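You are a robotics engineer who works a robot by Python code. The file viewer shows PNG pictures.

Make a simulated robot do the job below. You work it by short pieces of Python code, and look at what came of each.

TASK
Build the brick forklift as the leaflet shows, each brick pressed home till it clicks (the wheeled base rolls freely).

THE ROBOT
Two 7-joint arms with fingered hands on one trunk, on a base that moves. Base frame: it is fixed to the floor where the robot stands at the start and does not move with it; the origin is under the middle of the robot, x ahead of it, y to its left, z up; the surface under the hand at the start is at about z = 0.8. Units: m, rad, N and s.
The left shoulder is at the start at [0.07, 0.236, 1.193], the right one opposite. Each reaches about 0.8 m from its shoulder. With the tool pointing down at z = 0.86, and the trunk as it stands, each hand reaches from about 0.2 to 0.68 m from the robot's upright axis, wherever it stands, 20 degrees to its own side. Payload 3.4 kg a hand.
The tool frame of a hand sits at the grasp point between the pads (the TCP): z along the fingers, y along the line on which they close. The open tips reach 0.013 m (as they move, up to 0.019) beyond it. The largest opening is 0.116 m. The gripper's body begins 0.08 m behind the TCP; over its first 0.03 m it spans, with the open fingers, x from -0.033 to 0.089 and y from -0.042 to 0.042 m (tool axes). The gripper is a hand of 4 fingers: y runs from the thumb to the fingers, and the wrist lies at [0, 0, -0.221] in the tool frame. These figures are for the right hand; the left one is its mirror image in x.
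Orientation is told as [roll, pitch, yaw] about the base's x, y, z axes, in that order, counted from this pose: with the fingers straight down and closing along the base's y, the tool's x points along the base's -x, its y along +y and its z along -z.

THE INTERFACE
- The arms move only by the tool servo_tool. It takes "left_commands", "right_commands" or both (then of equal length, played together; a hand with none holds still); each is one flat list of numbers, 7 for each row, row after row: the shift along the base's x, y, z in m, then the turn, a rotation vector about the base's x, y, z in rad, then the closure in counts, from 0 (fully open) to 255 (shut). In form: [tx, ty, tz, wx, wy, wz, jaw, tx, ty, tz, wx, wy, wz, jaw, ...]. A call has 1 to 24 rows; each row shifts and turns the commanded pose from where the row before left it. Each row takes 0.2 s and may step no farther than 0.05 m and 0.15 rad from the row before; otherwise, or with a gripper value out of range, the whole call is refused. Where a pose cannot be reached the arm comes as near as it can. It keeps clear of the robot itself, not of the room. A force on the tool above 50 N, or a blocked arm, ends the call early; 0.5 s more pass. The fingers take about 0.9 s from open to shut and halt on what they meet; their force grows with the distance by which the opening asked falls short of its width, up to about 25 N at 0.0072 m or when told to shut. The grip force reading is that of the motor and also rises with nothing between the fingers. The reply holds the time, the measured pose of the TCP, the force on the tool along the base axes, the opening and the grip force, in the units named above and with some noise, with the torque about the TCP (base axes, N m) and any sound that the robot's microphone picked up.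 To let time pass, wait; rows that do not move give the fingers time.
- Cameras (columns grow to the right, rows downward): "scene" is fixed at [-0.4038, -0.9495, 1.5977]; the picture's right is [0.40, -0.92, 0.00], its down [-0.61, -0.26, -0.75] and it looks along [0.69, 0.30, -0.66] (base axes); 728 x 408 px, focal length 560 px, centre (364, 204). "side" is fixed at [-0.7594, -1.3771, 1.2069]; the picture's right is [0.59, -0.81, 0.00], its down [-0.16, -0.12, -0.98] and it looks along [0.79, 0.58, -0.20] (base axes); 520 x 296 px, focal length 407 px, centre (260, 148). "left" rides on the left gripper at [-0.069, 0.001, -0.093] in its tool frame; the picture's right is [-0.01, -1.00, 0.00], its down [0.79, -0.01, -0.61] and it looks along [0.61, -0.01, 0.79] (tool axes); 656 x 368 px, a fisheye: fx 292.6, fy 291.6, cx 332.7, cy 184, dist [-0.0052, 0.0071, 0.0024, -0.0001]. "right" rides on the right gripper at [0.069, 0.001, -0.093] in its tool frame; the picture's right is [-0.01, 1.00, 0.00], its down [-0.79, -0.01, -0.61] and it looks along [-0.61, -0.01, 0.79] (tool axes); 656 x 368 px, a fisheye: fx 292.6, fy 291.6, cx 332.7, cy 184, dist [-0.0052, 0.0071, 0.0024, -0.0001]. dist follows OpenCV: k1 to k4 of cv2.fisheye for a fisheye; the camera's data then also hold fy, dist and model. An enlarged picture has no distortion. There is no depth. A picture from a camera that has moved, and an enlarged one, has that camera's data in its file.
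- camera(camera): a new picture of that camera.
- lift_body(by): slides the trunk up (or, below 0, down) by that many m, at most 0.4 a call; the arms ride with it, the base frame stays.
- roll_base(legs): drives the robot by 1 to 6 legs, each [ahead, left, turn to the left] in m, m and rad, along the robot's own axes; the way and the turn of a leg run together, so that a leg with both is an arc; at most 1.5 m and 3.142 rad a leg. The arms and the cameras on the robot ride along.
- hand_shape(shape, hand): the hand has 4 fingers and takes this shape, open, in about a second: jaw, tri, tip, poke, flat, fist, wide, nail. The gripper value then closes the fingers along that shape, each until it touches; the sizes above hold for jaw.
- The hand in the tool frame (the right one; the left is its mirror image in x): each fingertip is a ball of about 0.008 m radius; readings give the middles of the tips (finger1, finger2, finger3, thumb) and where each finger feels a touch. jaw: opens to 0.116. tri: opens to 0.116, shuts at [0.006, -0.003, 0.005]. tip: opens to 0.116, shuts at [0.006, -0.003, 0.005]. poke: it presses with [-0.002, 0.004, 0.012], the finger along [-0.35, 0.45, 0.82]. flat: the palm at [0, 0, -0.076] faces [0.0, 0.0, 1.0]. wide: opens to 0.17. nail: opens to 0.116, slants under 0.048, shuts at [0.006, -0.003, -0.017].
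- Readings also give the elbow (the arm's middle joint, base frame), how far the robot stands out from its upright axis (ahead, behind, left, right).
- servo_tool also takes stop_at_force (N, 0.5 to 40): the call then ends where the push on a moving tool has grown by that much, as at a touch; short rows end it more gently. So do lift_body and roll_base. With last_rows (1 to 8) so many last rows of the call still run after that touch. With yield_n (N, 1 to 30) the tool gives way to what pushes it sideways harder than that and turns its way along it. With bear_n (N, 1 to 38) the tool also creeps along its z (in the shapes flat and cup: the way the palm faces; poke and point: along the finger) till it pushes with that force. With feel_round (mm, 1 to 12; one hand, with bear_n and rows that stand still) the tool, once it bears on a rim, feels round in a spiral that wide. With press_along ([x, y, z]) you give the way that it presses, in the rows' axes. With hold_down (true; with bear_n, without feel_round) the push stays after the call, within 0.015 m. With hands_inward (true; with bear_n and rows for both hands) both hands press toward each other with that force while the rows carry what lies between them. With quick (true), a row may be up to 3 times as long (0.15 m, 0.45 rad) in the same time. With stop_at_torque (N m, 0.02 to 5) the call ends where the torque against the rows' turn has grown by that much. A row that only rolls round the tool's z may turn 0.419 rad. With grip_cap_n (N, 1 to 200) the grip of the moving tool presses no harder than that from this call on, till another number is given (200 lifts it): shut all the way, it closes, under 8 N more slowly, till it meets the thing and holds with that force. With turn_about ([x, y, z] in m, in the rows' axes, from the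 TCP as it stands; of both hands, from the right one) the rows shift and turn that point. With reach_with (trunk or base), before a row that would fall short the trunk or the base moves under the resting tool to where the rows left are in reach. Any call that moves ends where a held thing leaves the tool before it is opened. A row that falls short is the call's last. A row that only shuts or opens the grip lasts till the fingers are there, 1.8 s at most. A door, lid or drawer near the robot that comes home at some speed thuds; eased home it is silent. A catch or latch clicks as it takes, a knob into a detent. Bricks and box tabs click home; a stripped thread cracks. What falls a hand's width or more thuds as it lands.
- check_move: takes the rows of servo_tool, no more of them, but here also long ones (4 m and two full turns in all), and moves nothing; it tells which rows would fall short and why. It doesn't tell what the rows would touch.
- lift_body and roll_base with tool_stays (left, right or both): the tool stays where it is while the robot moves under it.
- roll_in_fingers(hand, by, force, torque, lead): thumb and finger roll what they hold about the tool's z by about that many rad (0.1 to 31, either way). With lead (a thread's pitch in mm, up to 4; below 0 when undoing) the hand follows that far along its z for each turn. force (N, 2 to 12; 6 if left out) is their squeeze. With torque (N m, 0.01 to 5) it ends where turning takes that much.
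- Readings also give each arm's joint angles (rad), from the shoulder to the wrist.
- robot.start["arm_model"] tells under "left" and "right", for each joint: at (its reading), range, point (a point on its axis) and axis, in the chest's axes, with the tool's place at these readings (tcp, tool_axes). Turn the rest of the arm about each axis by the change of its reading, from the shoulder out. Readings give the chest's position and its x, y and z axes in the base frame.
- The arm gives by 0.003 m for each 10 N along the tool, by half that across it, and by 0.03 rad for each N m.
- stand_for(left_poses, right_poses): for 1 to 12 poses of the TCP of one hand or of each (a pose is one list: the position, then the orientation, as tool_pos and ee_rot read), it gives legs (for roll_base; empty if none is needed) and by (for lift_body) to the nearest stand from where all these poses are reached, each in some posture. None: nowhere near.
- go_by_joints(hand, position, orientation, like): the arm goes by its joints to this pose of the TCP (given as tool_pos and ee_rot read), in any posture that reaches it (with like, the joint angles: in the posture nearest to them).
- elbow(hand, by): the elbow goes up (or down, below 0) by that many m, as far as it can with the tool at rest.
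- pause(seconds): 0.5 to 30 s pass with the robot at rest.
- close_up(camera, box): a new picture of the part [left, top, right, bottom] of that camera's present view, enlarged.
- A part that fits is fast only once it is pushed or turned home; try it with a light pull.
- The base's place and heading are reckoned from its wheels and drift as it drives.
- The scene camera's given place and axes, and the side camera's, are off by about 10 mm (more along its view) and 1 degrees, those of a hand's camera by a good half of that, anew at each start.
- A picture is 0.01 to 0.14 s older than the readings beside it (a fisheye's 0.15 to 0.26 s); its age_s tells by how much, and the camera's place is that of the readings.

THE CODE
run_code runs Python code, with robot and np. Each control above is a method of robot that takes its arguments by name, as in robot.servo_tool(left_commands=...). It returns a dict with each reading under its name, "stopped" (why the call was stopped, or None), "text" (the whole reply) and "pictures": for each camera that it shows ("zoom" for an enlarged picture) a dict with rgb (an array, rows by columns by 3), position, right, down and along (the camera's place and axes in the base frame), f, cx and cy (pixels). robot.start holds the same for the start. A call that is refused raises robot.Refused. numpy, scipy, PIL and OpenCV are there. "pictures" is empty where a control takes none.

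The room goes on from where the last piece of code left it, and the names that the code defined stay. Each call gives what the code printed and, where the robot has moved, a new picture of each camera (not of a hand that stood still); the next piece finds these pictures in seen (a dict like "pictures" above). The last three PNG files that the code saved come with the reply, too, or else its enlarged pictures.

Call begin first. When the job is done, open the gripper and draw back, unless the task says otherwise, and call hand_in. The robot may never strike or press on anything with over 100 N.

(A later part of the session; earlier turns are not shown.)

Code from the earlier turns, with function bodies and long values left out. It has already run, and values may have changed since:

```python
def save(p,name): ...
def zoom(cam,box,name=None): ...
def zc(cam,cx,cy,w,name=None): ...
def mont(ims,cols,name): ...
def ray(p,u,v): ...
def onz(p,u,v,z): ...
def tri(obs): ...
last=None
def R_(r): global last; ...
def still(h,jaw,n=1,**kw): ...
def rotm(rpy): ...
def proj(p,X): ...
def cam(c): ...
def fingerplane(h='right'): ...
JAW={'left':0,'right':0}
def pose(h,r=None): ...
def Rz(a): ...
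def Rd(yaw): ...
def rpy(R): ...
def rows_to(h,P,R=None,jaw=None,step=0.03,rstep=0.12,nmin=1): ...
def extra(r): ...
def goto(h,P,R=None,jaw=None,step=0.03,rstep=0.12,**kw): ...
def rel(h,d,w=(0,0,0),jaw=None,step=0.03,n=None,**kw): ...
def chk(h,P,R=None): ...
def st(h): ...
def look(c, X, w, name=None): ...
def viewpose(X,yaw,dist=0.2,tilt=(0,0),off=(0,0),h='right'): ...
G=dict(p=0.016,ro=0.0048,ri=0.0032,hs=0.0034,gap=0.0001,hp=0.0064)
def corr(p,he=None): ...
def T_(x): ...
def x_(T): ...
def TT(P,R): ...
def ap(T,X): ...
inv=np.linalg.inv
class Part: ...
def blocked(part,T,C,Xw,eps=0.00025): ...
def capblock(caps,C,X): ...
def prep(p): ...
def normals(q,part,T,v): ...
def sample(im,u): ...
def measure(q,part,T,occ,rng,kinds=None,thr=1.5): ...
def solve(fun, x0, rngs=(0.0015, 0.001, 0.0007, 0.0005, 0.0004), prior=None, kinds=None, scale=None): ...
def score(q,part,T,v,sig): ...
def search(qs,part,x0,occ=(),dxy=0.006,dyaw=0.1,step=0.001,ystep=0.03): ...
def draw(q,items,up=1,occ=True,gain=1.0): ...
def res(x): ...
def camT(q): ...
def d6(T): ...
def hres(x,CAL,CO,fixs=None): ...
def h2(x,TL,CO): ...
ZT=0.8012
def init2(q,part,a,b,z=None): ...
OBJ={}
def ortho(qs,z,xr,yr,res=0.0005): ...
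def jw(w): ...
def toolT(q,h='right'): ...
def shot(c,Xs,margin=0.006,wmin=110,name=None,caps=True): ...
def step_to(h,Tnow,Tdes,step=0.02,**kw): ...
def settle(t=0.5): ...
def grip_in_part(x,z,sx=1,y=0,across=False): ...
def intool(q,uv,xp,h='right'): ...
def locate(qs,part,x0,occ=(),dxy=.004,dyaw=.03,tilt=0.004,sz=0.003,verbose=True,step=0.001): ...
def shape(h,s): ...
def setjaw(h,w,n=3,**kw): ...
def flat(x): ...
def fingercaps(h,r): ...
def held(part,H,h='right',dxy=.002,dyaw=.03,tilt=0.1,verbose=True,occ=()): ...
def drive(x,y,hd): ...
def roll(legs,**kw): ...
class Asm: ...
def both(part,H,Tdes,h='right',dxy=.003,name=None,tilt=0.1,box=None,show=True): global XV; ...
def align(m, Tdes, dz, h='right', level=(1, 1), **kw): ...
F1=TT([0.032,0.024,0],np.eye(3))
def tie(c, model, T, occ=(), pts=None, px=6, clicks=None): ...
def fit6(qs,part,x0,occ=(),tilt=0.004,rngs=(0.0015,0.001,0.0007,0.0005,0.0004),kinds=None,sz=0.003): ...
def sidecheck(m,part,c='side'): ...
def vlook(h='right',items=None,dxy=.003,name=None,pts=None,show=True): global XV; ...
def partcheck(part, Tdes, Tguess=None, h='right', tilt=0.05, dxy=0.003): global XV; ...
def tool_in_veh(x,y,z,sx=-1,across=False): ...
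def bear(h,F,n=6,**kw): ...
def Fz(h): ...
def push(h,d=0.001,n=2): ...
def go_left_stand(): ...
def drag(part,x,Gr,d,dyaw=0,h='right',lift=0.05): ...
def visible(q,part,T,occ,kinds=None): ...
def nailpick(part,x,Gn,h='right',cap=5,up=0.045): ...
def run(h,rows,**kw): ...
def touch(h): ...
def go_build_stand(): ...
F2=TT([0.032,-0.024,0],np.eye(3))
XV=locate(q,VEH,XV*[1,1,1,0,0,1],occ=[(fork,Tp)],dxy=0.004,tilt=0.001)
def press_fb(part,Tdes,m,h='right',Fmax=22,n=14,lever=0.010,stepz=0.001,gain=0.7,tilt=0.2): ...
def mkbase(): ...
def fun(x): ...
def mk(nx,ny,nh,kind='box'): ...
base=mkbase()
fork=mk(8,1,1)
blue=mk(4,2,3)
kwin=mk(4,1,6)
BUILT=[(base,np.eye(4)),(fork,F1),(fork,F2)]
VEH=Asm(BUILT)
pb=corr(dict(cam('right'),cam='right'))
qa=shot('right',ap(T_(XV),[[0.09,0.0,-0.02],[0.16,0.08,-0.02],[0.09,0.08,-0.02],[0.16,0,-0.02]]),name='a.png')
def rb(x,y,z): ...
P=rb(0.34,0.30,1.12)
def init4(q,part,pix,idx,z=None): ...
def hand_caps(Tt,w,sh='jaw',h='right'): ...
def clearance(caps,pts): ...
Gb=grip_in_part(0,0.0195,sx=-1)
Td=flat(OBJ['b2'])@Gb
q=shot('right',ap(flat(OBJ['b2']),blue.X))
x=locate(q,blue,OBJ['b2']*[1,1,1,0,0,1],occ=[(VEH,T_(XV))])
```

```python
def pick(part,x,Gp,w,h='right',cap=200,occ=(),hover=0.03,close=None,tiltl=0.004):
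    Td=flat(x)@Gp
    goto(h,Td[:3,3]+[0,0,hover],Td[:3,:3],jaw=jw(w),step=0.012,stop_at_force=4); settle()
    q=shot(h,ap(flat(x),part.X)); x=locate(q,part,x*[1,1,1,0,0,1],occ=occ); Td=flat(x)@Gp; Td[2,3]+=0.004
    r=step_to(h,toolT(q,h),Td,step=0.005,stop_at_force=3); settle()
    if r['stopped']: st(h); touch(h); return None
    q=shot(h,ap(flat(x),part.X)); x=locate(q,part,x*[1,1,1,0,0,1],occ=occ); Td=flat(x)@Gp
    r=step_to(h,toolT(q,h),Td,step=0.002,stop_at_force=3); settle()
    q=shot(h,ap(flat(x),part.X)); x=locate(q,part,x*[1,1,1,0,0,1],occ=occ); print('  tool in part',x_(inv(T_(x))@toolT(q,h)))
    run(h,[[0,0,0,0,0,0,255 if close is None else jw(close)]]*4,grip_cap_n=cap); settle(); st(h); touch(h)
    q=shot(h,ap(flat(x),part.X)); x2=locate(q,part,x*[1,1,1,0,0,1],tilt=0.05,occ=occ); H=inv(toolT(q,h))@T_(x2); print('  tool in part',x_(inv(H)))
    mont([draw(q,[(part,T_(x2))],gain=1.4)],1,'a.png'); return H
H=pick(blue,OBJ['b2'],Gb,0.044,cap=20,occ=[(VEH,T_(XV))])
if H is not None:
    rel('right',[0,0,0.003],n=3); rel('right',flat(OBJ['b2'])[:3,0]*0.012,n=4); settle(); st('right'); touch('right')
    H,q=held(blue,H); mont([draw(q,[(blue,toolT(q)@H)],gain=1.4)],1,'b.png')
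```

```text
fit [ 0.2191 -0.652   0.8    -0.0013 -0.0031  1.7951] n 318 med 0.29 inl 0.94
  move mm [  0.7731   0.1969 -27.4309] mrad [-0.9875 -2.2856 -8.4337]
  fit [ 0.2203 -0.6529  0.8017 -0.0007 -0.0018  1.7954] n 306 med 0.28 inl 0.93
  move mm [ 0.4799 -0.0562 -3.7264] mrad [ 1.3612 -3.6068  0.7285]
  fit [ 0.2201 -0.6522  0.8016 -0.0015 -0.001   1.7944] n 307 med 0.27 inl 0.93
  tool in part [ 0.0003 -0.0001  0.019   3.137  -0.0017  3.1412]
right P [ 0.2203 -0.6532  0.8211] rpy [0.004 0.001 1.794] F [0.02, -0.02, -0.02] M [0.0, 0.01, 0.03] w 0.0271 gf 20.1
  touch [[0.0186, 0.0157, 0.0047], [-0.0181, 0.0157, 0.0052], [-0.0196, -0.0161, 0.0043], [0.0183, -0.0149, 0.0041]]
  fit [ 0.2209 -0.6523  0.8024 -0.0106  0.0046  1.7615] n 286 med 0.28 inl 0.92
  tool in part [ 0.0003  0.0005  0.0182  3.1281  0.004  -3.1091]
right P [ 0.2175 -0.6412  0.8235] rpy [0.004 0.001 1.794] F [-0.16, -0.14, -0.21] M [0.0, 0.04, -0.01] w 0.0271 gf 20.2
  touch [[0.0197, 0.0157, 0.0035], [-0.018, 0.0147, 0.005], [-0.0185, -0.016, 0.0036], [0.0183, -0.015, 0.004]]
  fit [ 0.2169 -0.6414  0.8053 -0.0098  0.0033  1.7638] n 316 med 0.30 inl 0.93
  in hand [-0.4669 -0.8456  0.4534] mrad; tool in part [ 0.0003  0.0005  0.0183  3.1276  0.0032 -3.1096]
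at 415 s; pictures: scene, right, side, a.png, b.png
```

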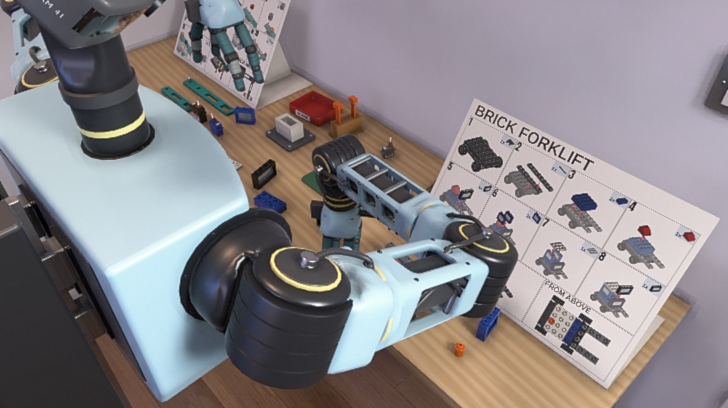

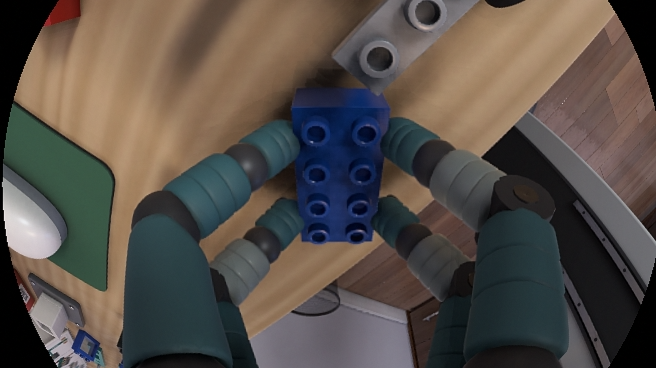

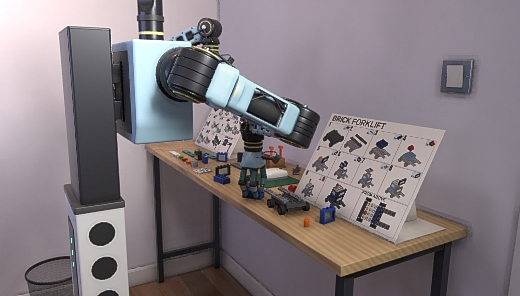

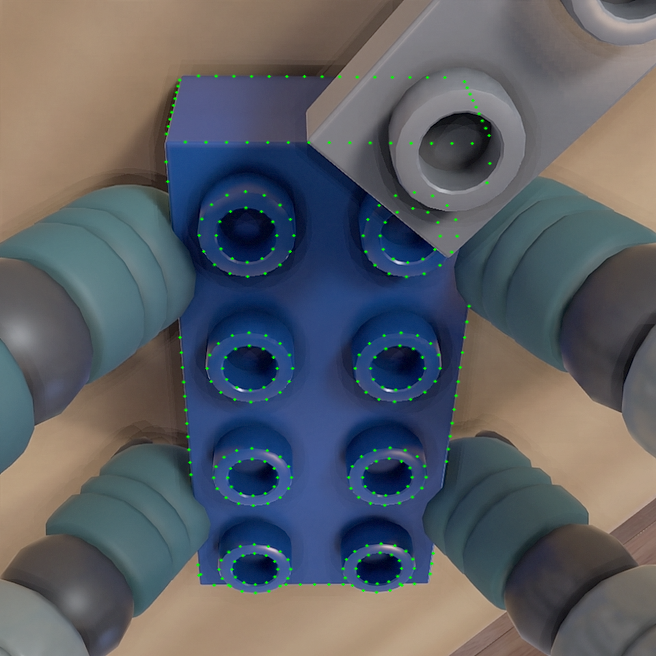

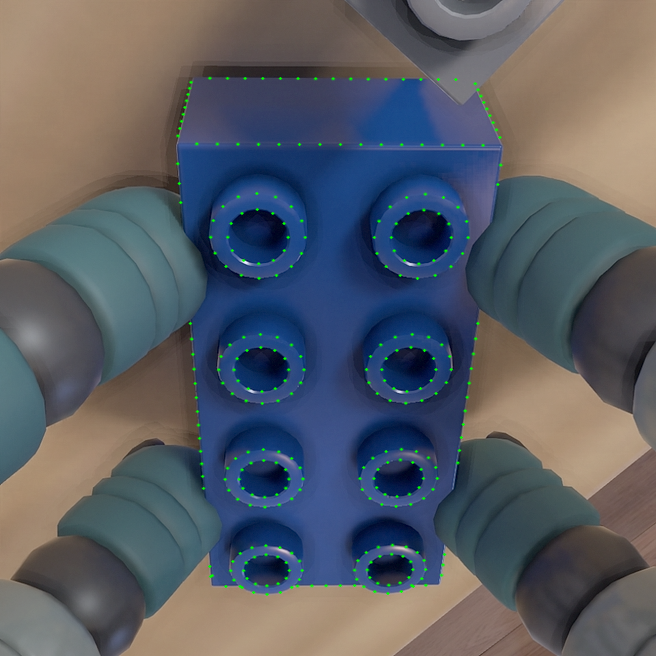

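```python
B1=TT([-0.016,0,0.0064],Rz(-np.pi/2))
rel('right',flat(OBJ['b2'])[:3,0]*0.004,n=2); rel('right',[0,0,0.085],step=0.012)
Td=T_(XV)@TT([0,0,0.03],np.eye(3))@B1@inv(H); print(rpy(Td[:3,:3])); print(chk('right',Td[:3,3]+[0,0,.02],Td[:3,:3]))
goto('right',Td[:3,3]+[0,0,.02],Td[:3,:3]); goto('right',Td[:3,3]); settle()
m=both(blue,H,B1,dxy=0.005)
align(m,B1,0.009,step=0.005); settle(0.8)
m=both(blue,m['H'],B1); st('right')
mont([m['im'],sidecheck(m,blue)],2,'a.png')
```

```text
[ 0.02   -0.0078 -0.4746]
every row is in reach
right fingertips at the last pose, as now bent (base frame): [[0.182, -0.769, 0.905], [0.215, -0.788, 0.904], [0.196, -0.824, 0.904], [0.164, -0.806, 0.904]]
  fit [ 0.189  -0.7969  0.8705  0.0038 -0.0099 -0.5054] n 315 med 0.18 inl 0.96
  fit [ 0.1974 -0.7827  0.8331 -0.0029 -0.0005  1.0626] n 591 med 0.19 inl 0.99
  part off its seat (vehicle axes) mm [-0.41  0.27 31.05] mrad [-7.  -3.4  2.8]
  move mm [  0.6434   0.198  -22.0518] mrad [ 0.4815  7.7851 -2.8264]
  fit [ 0.1897 -0.7968  0.8483 -0.0035 -0.0036 -0.5037] n 316 med 0.19 inl 0.99
  fit [ 0.1978 -0.7833  0.8326 -0.0045  0.0012  1.064 ] n 538 med 0.24 inl 0.96
  part off its seat (vehicle axes) mm [0.16 0.43 9.3 ] mrad [0.9 2.2 3.1]
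right P [ 0.192  -0.7969  0.8667] rpy [ 0.006 -0.005 -0.477] F [-0.05, 0.21, -0.28] M [-0.03, -0.02, -0.04] w 0.0269 gf 20.0
  tied side (np.float64(2.0), np.float64(-2.0)) n 734 med 0.48 inl 0.81
at 426 s; pictures: scene, right, side, a.png
```

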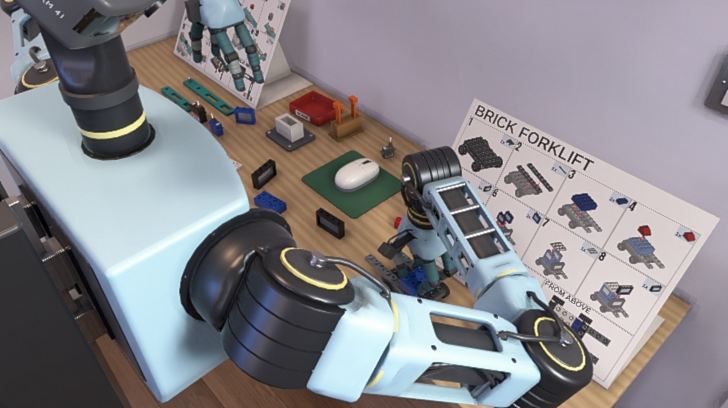

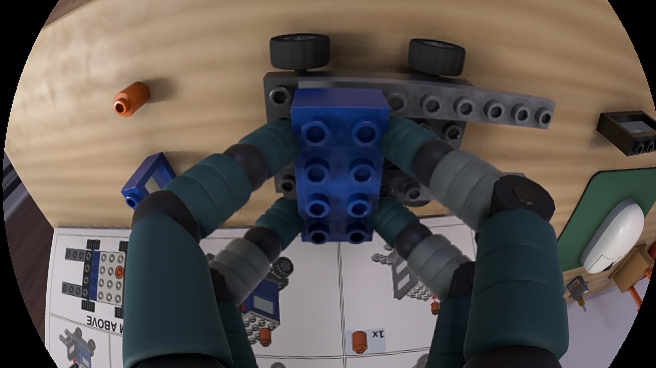

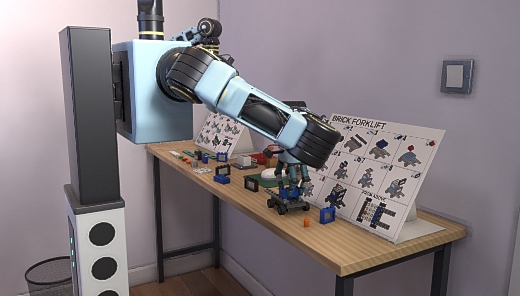

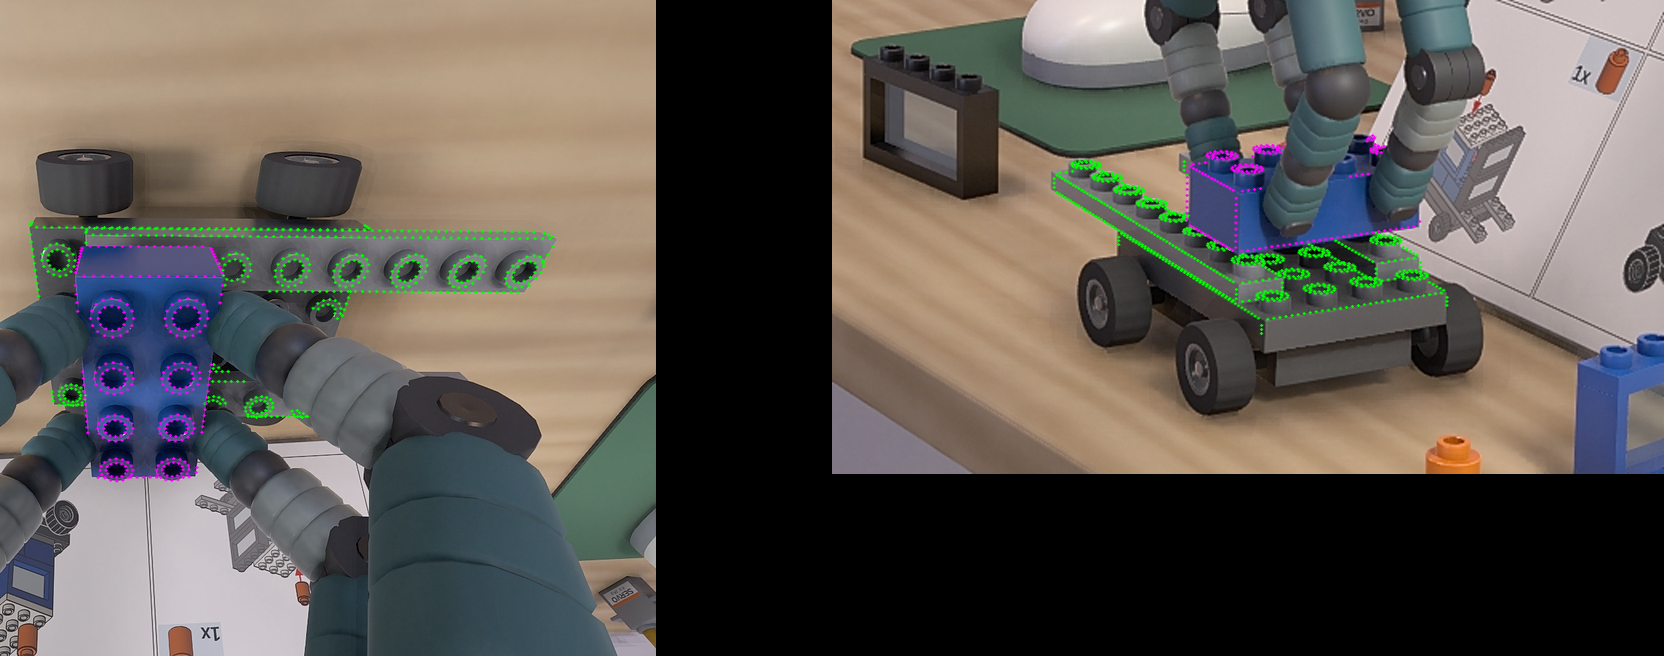

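```python
def seat(part,Tdes,m,h='right',dzs=(0.0056,0.0042,0.003),box=None):
    for dz in dzs:
        align(m,Tdes,dz,h=h,level=(0,0),step=0.001); settle(0.8)
        m=both(part,m['H'],Tdes,h=h,show=False,box=box); print('   F',np.round(last[h+'_mean force'],1))
        if Fz(h)>1.5: break
    return m
def press_held(part,Tdes,m,h='right',Fmax=22,n=12,stepz=0.001,box=None):
    c=False
    for k in range(n):
        r=run(h,[[0,0,-stepz/2,0,0,0,JAW[h]]]*2+[[0,0,0,0,0,0,JAW[h]]]*4); c='click' in r['text'].lower()
        print(' F',np.round(last[h+'_mean force'],1),'w',last[h+'_gripper_width'],end='')
        m=both(part,m['H'],Tdes,h=h,show=False,box=box); print('      tool in part',x_(inv(m['H'])))
        if c or r['stopped'] or Fz(h)>Fmax or np.abs(m['e'][3:5]).max()>0.12 or np.abs(m['e'][:2]).max()>0.0015: break
    return m,c
m=seat(blue,B1,m)
if np.abs(m['e'][:2]).max()<0.0008: m,c=press_held(blue,B1,m)
touch('right')
mont([m['im'],sidecheck(m,blue)],2,'a.png')
```

```text
move mm [ 0.3141 -0.3675 -3.696 ] mrad [ 0.0075 -0.0123 -3.0574]
  part off its seat (vehicle axes) mm [-0.19 -0.25  5.41] mrad [  3.  -11.8  -3.4]
   F [-0.2 -0.2 -0.3]
  move mm [-0.1232  0.2795 -1.2097] mrad [-0.0215 -0.004   3.36  ]
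  part off its seat (vehicle axes) mm [ 0.06 -0.16  4.55] mrad [  2.1 -11.6  -3.2]
   F [-0.   0.2  0.2]
  move mm [-0.1606  0.0254 -1.546 ] mrad [-0.021  -0.0063  3.2072]
  part off its seat (vehicle axes) mm [-0.02  0.08  3.44] mrad [ -1.1 -10.7   1. ]
   F [ 1.  -0.7  2.8]
 F [ 1.3 -1.2  3.3] w 0.0268  part off its seat (vehicle axes) mm [-0.05  0.12  3.37] mrad [ -2.2 -11.    0.7]
      tool in part [ 0.0002  0.0009  0.0181  3.1384 -0.0055 -3.1137]
 F [ 1.7 -0.8  5.7] w 0.0268  part off its seat (vehicle axes) mm [-0.03  0.11  3.24] mrad [ -2.5 -11.8   1.1]
      tool in part [ 0.0002  0.0009  0.018   3.1399 -0.006  -3.1143]
 F [ 0.3 -0.1  8. ] w 0.0269  part off its seat (vehicle axes) mm [-0.01  0.14  3.08] mrad [ -0.3 -13.    1.4]
      tool in part [ 0.0003  0.001   0.0178  3.1411 -0.0038 -3.1142]
 F [ 0.7 -0.6  8.6] w 0.0269  part off its seat (vehicle axes) mm [-0.04  0.14  3.  ] mrad [ -0.1 -13.3   1.1]
      tool in part [ 0.0003  0.001   0.0178  3.1409 -0.004  -3.1139]
 F [ 0.3 -0.4  9. ] w 0.027  part off its seat (vehicle axes) mm [0.03 0.01 1.54] mrad [ -1.3 -16.8   1.4]
      tool in part [ 0.0002  0.001   0.0178 -3.1394 -0.0041 -3.1147]
 F [ 1.3 -0.8  9.1] w 0.027  part off its seat (vehicle axes) mm [0.03 0.13 0.72] mrad [  1.1 -16.3   1.7]
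      tool in part [ 0.0002  0.001   0.0178 -3.1397 -0.0032 -3.115 ]
  > heard: click
 F [-0.   0.2 10.4] w 0.027  part off its seat (vehicle axes) mm [0.02 0.08 0.3 ] mrad [ -0.4 -13.2   1.9]
      tool in part [ 0.0003  0.001   0.0177  3.141  -0.0042 -3.1153]
  touch [[0.0191, 0.0161, 0.0042], [-0.0181, 0.0141, 0.0038], [-0.0184, -0.0166, 0.0043], [0.0177, -0.0161, 0.0035]]
  tied side (np.float64(-2.0), np.float64(0.0)) n 555 med 0.51 inl 0.82
at 440 s; pictures: scene, right, side, a.png
```

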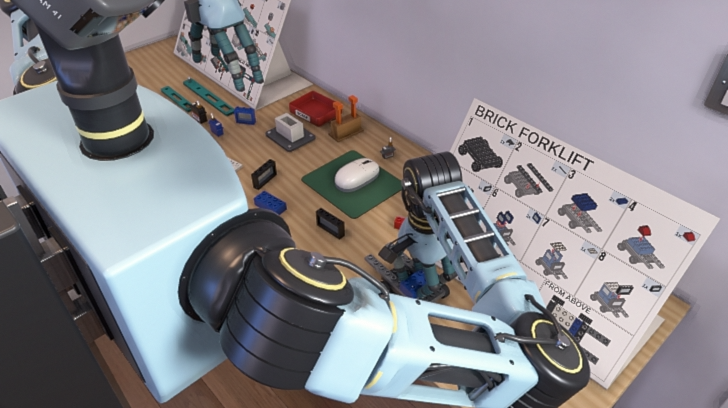

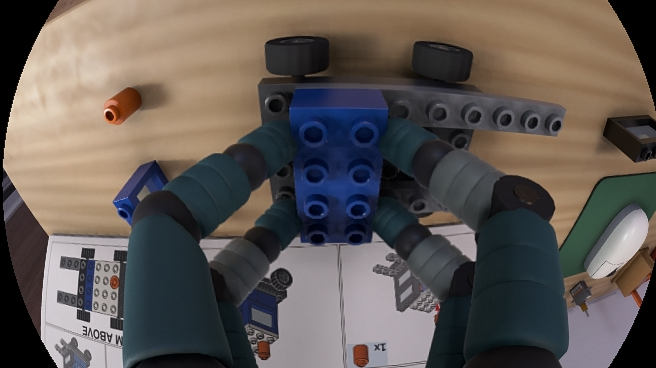

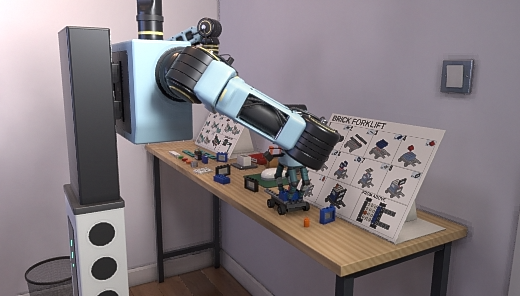

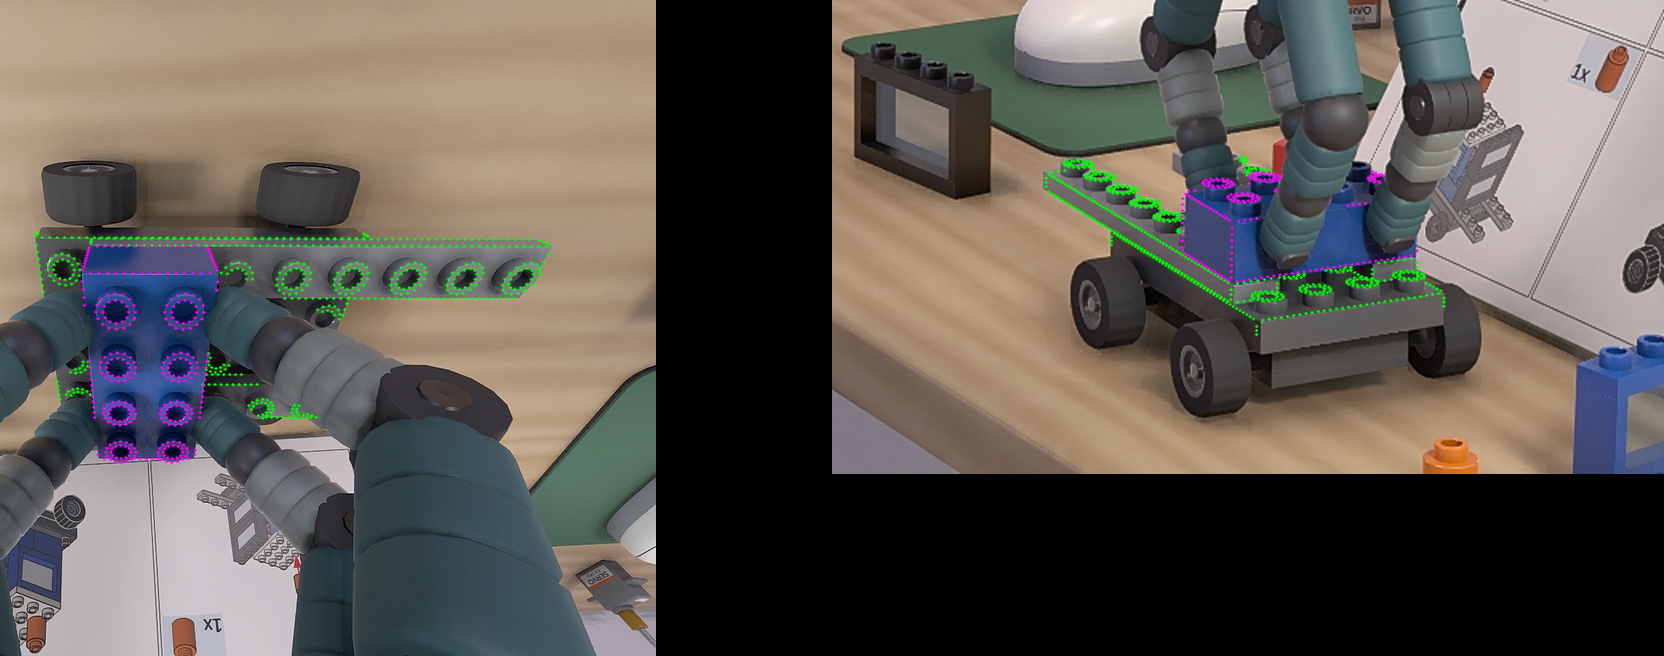

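```python
def release(h,w,unload=None,lift=0.035):
    F=Fz(h); rel(h,[0,0,max(0.0005,(F-1)*0.00042) if unload is None else unload],n=6); settle(0.5); print('  unloaded',np.round(last[h+'_mean force'],1))
    w0=last[h+'_gripper_width']
    run(h,[[0,0,0,0,0,0,jw(v)] for v in (*np.linspace(w0+0.002,w,4),w,w)],grip_cap_n=200); settle(); touch(h)
    rel(h,[0,0,0.012],n=4,stop_at_force=3); rel(h,[0,0,lift-0.012]); settle()
m,c=press_held(blue,B1,m,n=2,Fmax=17)
release('right',0.044); setjaw('right',0.09)
m=partcheck(blue,B1)
mont([m['im'],sidecheck(m,blue)],2,'a.png')
```

```text
F [ 0.4 -0.6 11.3] w 0.027  part off its seat (vehicle axes) mm [0.06 0.09 0.22] mrad [  1.  -11.    2.1]
      tool in part [ 0.0003  0.001   0.0176  3.1392 -0.0003 -3.1156]
 F [ 0.3 -0.5 13.5] w 0.0273  part off its seat (vehicle axes) mm [-0.    0.01  0.05] mrad [-1.1 -5.6  1. ]
      tool in part [ 0.0002  0.0009  0.0176  3.1343 -0.0014 -3.1148]
  unloaded [ 1.3 -0.8  2. ]
  touch None
  off its seat mm [0.01 0.11 0.16] mrad [ 4.  -5.2  1.8] | n 910 346 inl 0.98 0.99
  tied side (np.float64(1.0), np.float64(2.0)) n 640 med 0.49 inl 0.80
at 451 s; pictures: scene, right, side, a.png
```

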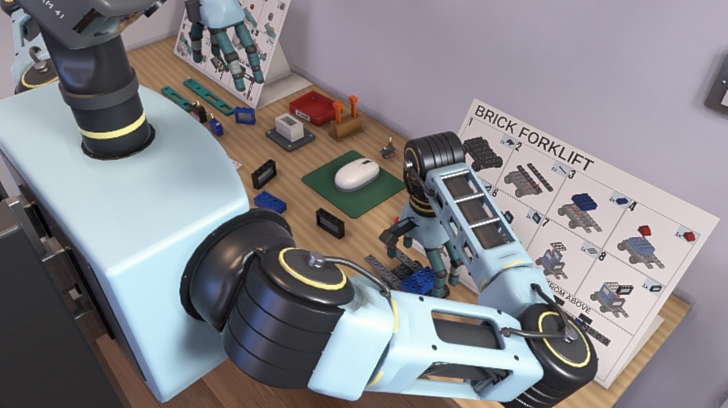

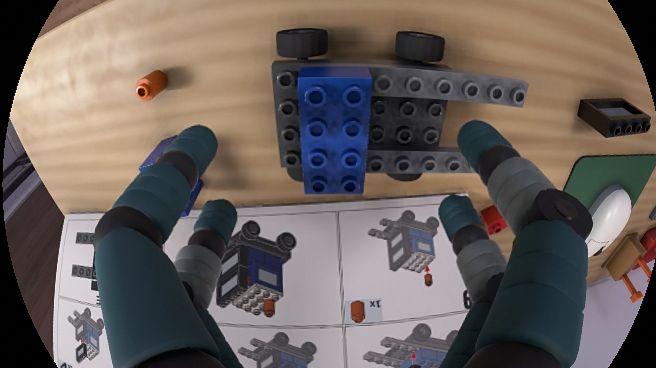

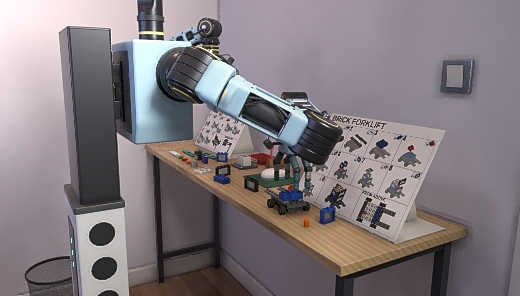

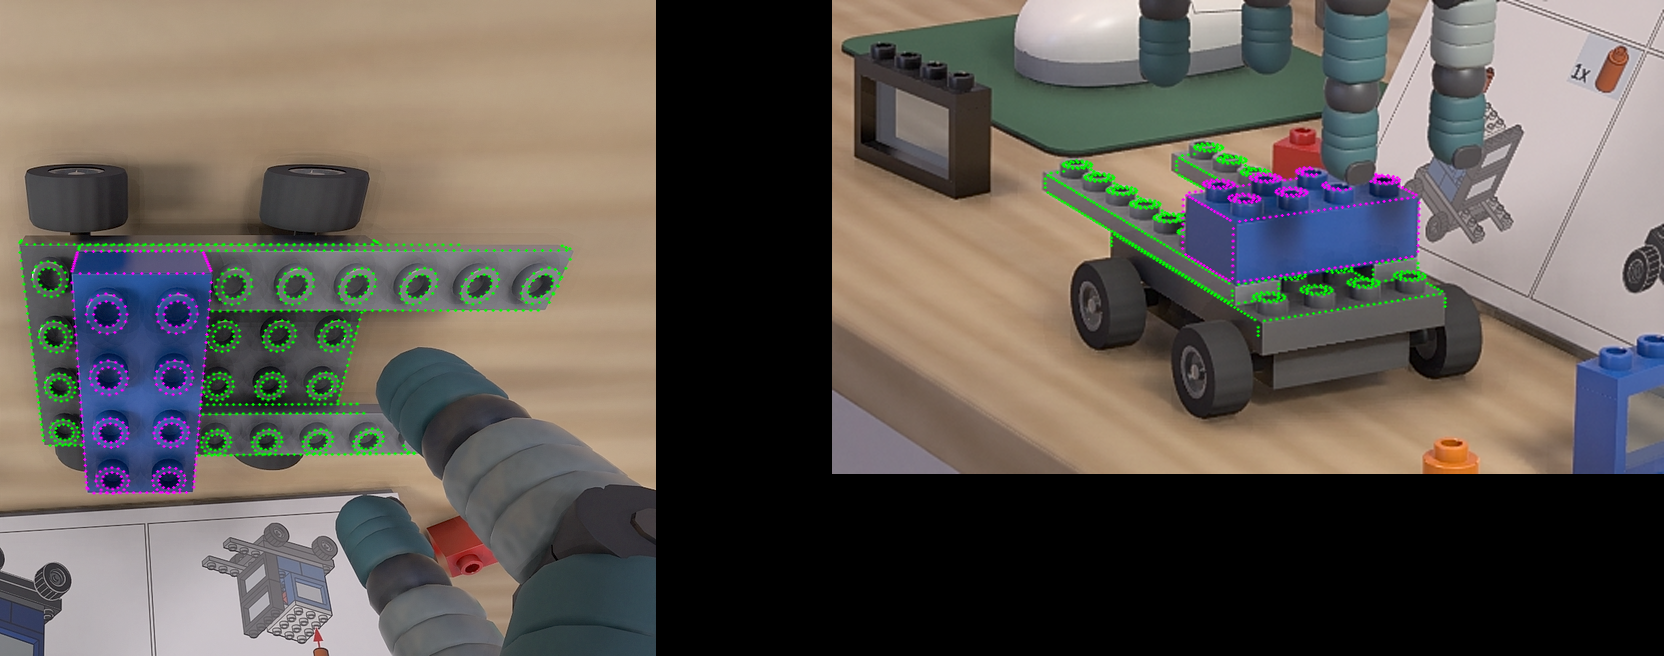

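```python
BUILT.append((blue,B1)); VEH=Asm(BUILT)
rel('right',[0,0,0.045]); goto('right',rb(0.40,-0.13,0.94),Rd(0.6))
STAND_B=(-0.1458,-0.5357,-0.414)
roll([[0,0.40,0]]); st('right')
P=np.array([0.315,-0.44,0.905]); print(chk('right',P,Rd(1.2)))
goto('right',P,Rd(1.2)); settle()
qa=shot('right',[[0.26,-0.48,0.81],[0.37,-0.37,0.81],[0.26,-0.37,0.81],[0.37,-0.48,0.81]],name='a.png')
```

```text
robot [0.0165, -0.1617, -0.416] None 
right P [ 0.3355 -0.4456  0.94  ] rpy [ 0.002 -0.002  0.596] F [-1.2, -0.1, -0.3] M [0.03, -0.02, 0.01] w 0.0895 gf 0.0
every row is in reach
right fingertips at the last pose, as now bent (base frame): [[0.258, -0.437, 0.901], [0.272, -0.401, 0.901], [0.371, -0.44, 0.901], [0.358, -0.474, 0.902]]
at 459 s; pictures: scene, right, left, side, a.png
```

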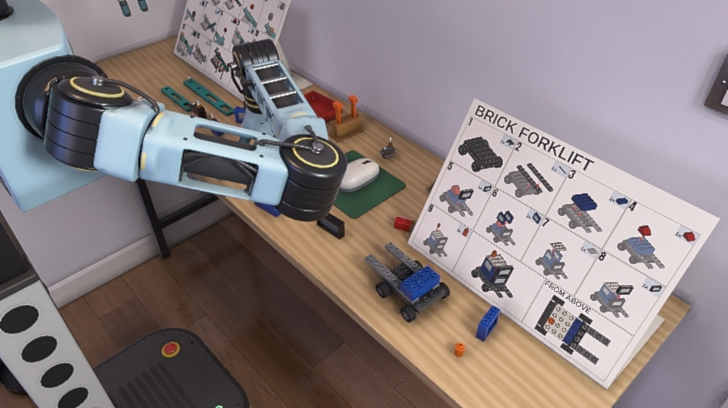

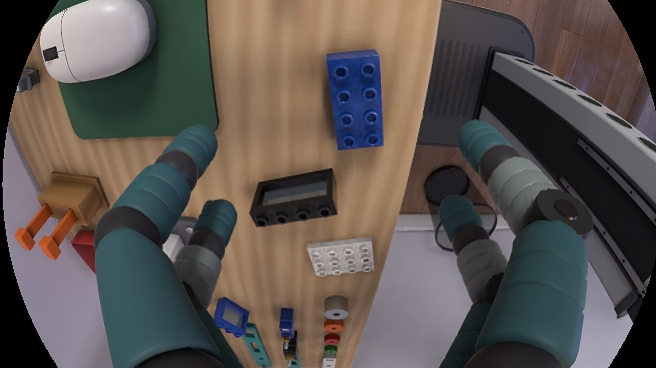

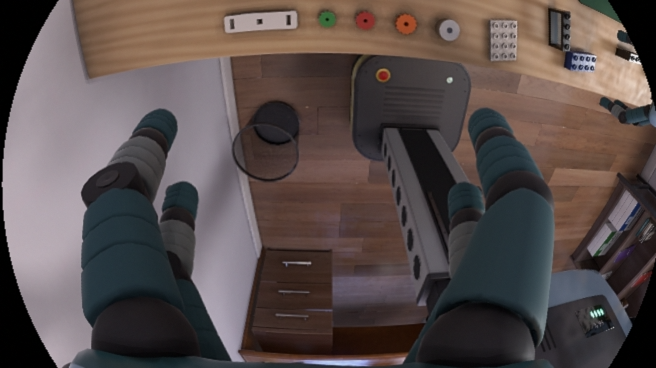

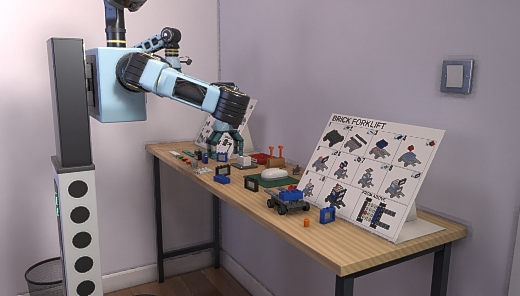

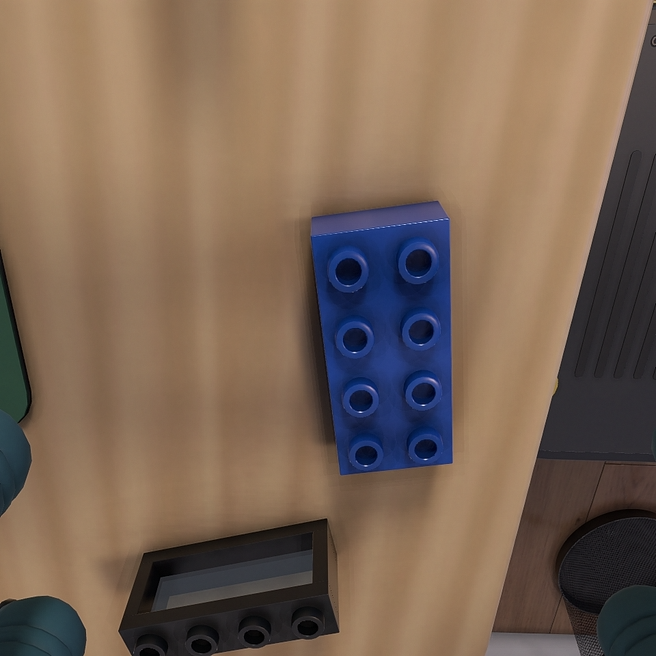

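```python
x=init4(qa,blue,[(348,270),(366,453)],[0,6]); x=locate(qa,blue,x); OBJ['b1']=x
qk=shot('right',[onz(qa,*u,ZT+.02) for u in [(100,520),(360,500),(100,690),(360,680)]])
xk=init4(qa,kwin,[(150,651),(308,624)],[0,3]); xk=locate(qk,kwin,xk); OBJ['k1']=xk
for sx in (1,-1):
    Gp=grip_in_part(0,0.0195,sx=sx,across=True)@TT([-0.019,0,0],np.eye(3)); Td=flat(x)@Gp
    print(sx,rpy(Td[:3,:3]),Td[:3,3],clearance(hand_caps(Td,0.076),ap(T_(xk),kwin.X)),chk('right',Td[:3,3]+[0,0,.06],Td[:3,:3]).split('\n')[0])
mont([draw(qa,[(blue,T_(x))],gain=1.3),draw(qk,[(kwin,T_(xk))],gain=1.6)],2,'a.png')
```

```text
fit [ 0.3019 -0.4297  0.8015 -0.005  -0.0011  1.3024] n 354 med 0.20 inl 0.95
  fit [ 0.3717 -0.3769  0.8016  0.0022  0.0006  2.9778] n 267 med 0.22 inl 0.97
1 [ 0.      0.     -0.2684] [ 0.3202 -0.4348  0.821 ] [ 13.8  21.4  -4.   10.1  96.6 100.5  97.8 102.5] every row is in reach
-1 [0.     0.     2.8732] [ 0.2836 -0.4247  0.821 ] [ 97.8 102.5 111.7 116.2  51.5  53.5  13.8  21.4] every row is in reach
at 459 s; pictures: scene, side, a.png
```

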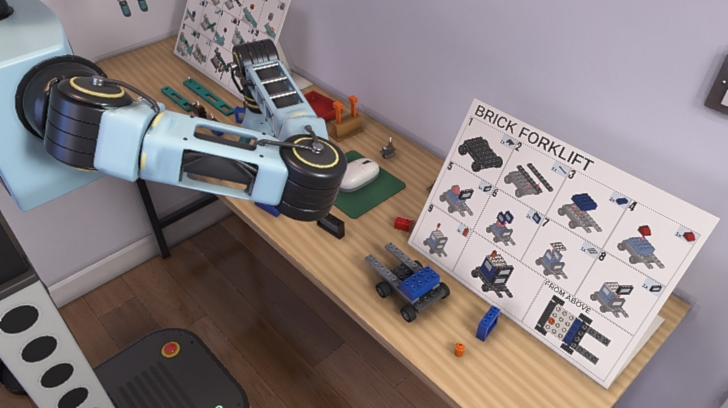

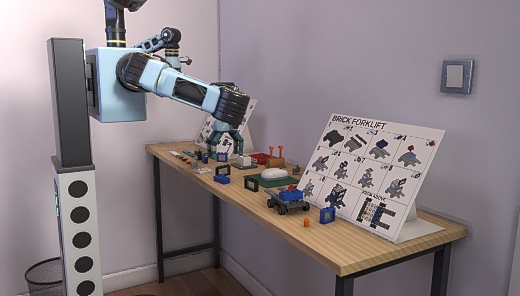

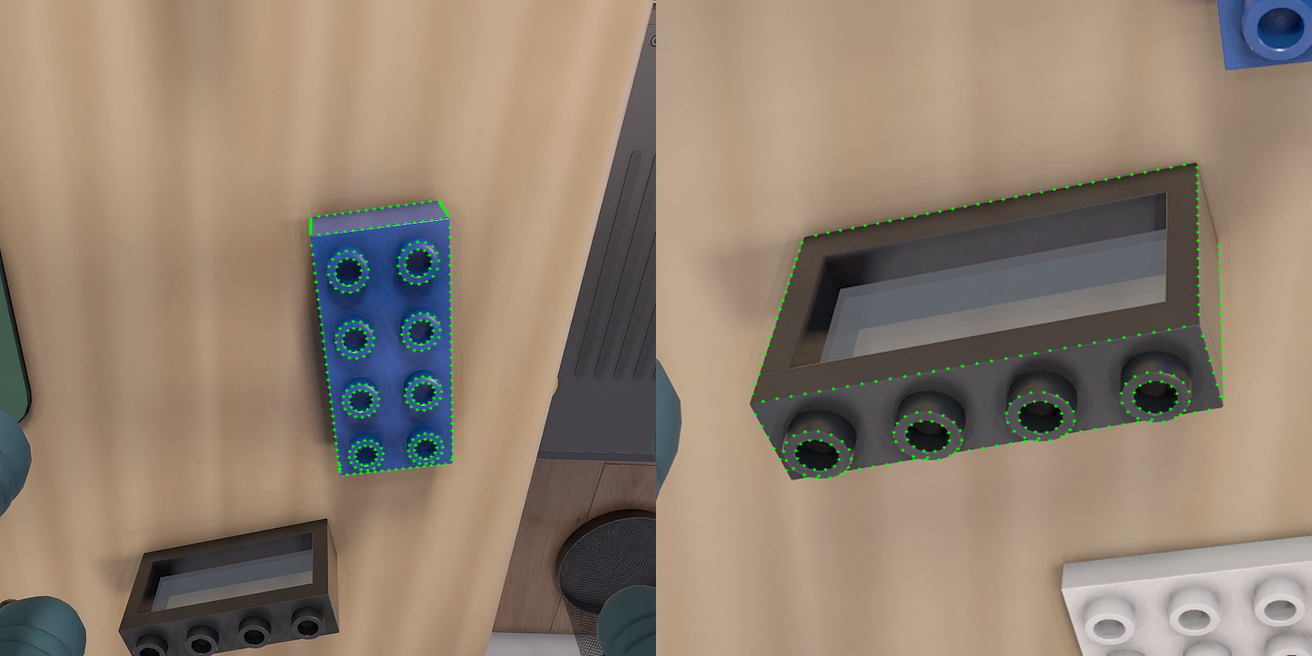

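```python
Gp=grip_in_part(0,0.0195,sx=-1,across=True)@TT([-0.0187,0,0],np.eye(3)); Td=flat(OBJ['b1'])@Gp
goto('right',Td[:3,3]+[0,0,0.08],Td[:3,:3],jaw=jw(0.076))
H=pick(blue,OBJ['b1'],Gp,0.076,cap=200,close=0.053,occ=[(kwin,T_(OBJ['k1']))])
if H is not None:
    print(last['right_fingertips'])
    rel('right',[0,0,0.010],n=5); settle(2); st('right'); touch('right')
    H,q=held(blue,H); mont([draw(q,[(blue,toolT(q)@H)],gain=1.4)],1,'b.png')
```

```text
fit [ 0.3011 -0.4284  0.8013  0.0036 -0.0033  1.3022] n 365 med 0.35 inl 0.91
  move mm [ -0.5183  -0.9837 -25.9734] mrad [-0.6804 -3.5651 -1.3023]
  fit [ 0.3016 -0.4295  0.8002  0.0023 -0.002   1.3034] n 364 med 0.30 inl 0.92
  move mm [ 0.2398 -0.4342 -3.9443] mrad [ 0.4489 -3.1161 -0.8478]
  fit [ 0.3016 -0.4301  0.8016  0.0013 -0.0013  1.3022] n 365 med 0.30 inl 0.93
  tool in part [-0.0001  0.0189  0.0196  3.1388  0.0008 -1.5701]
right P [ 0.2839 -0.4254  0.8211] rpy [0.    0.001 2.872] F [-0.19, 0.27, -0.29] M [0.0, 0.01, 0.0] w 0.0522 gf 3.0
  touch [[0.0183, 0.0322, 0.0052], None, None, [0.0183, -0.0308, 0.004]]
  fit [ 0.3015 -0.4301  0.8019  0.0056 -0.0029  1.3033] n 351 med 0.27 inl 0.93
  tool in part [ 0.      0.0189  0.0193  3.1371 -0.0035 -1.5712]
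[[0.0182, 0.0379, 0.0052], [-0.0183, 0.0265, 0.0039], [-0.0186, -0.0251, 0.0026], [0.0172, -0.0371, 0.0039]]
right P [ 0.2843 -0.427   0.831 ] rpy [0.    0.001 2.872] F [-0.09, -0.11, 0.01] M [0.02, 0.01, -0.04] w 0.055 gf 5.7
  touch [[0.0188, 0.0334, 0.0052], None, None, [0.018, -0.0311, 0.0052]]
  fit [ 0.3007 -0.4298  0.8106  0.0078 -0.0014  1.3045] n 347 med 0.29 inl 0.93
  in hand [2.4666 1.2902 0.1403] mrad; tool in part [ 0.0001  0.0189  0.0194  3.1384 -0.006  -1.5714]
at 475 s; pictures: scene, right, side, a.png, b.png
```

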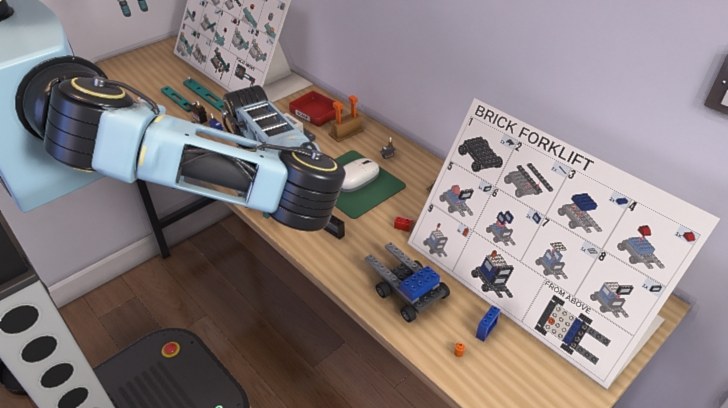

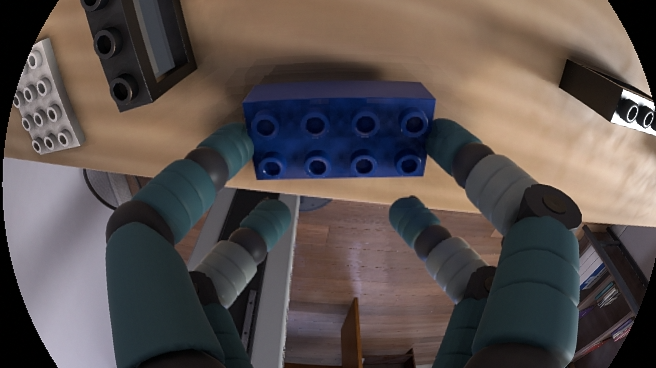

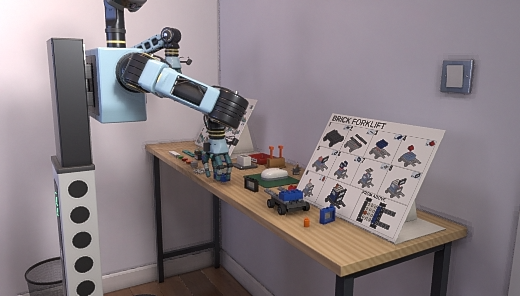

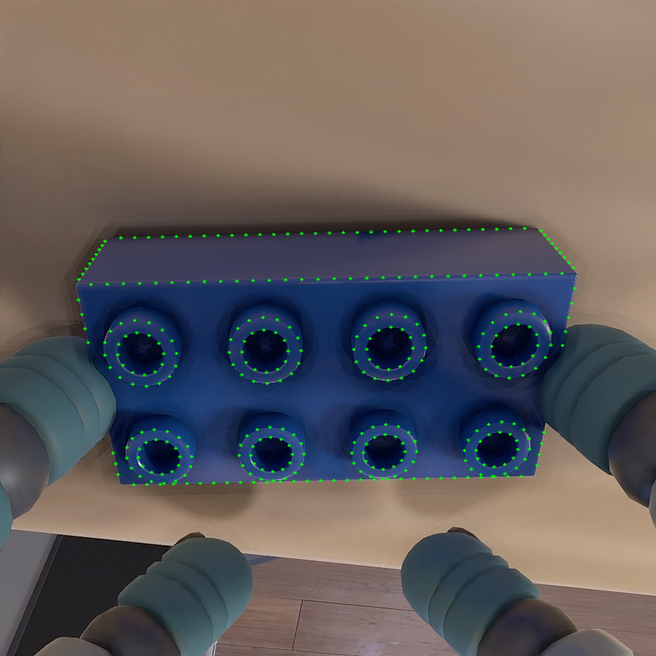

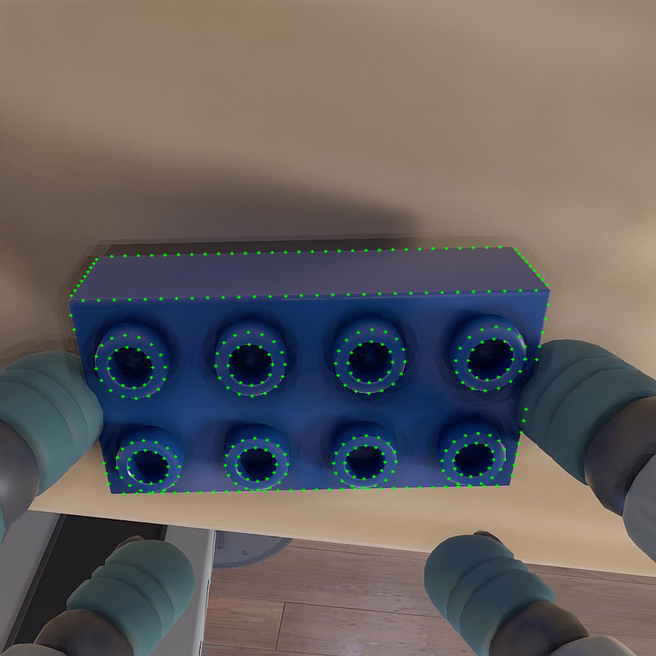

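```python
for w in (0.046,0.038):
    run('right',[[0,0,0,0,0,0,jw(w)]]*4,grip_cap_n=16); settle(1.5); st('right'); touch('right'); print(last['right_fingertips'])
    H,q=held(blue,H)
    if last['right_finger_force']>13: break
mont([draw(q,[(blue,toolT(q)@H)],gain=1.4)],1,'b.png')
```

```text
right P [ 0.2843 -0.427   0.831 ] rpy [0.    0.001 2.872] F [-0.06, 0.07, 0.02] M [-0.03, -0.05, 0.0] w 0.0498 gf 9.4
  touch [[0.0185, 0.0328, 0.005], None, None, [0.0175, -0.031, 0.0044]]
[[0.0186, 0.0382, 0.0049], [-0.0191, 0.0219, 0.0035], [-0.0189, -0.0209, 0.0028], [0.018, -0.0363, 0.0039]]
  fit [ 0.3007 -0.4303  0.8106  0.0054 -0.0054  1.3016] n 348 med 0.29 inl 0.91
  in hand [-2.4024 -4.0204 -2.923 ] mrad; tool in part [ 0.0006  0.019   0.0195  3.1344 -0.0036 -1.5684]
right P [ 0.2843 -0.427   0.831 ] rpy [0.    0.001 2.872] F [0.02, 0.11, 0.1] M [0.01, -0.01, -0.01] w 0.0454 gf 15.7
  touch [[0.0192, 0.0334, 0.0042], None, None, [0.0181, -0.0309, 0.004]]
[[0.0186, 0.0382, 0.0049], [-0.0188, 0.0091, -0.0012], [-0.0195, -0.0076, -0.002], [0.018, -0.0363, 0.0039]]
  fit [ 0.3007 -0.4304  0.8106  0.0057 -0.0072  1.3011] n 346 med 0.30 inl 0.90
  in hand [ 0.2353 -1.7755 -0.4017] mrad; tool in part [ 0.0008  0.019   0.0194  3.1326 -0.0038 -1.568 ]
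at 481 s; pictures: scene, right, side, b.png
```

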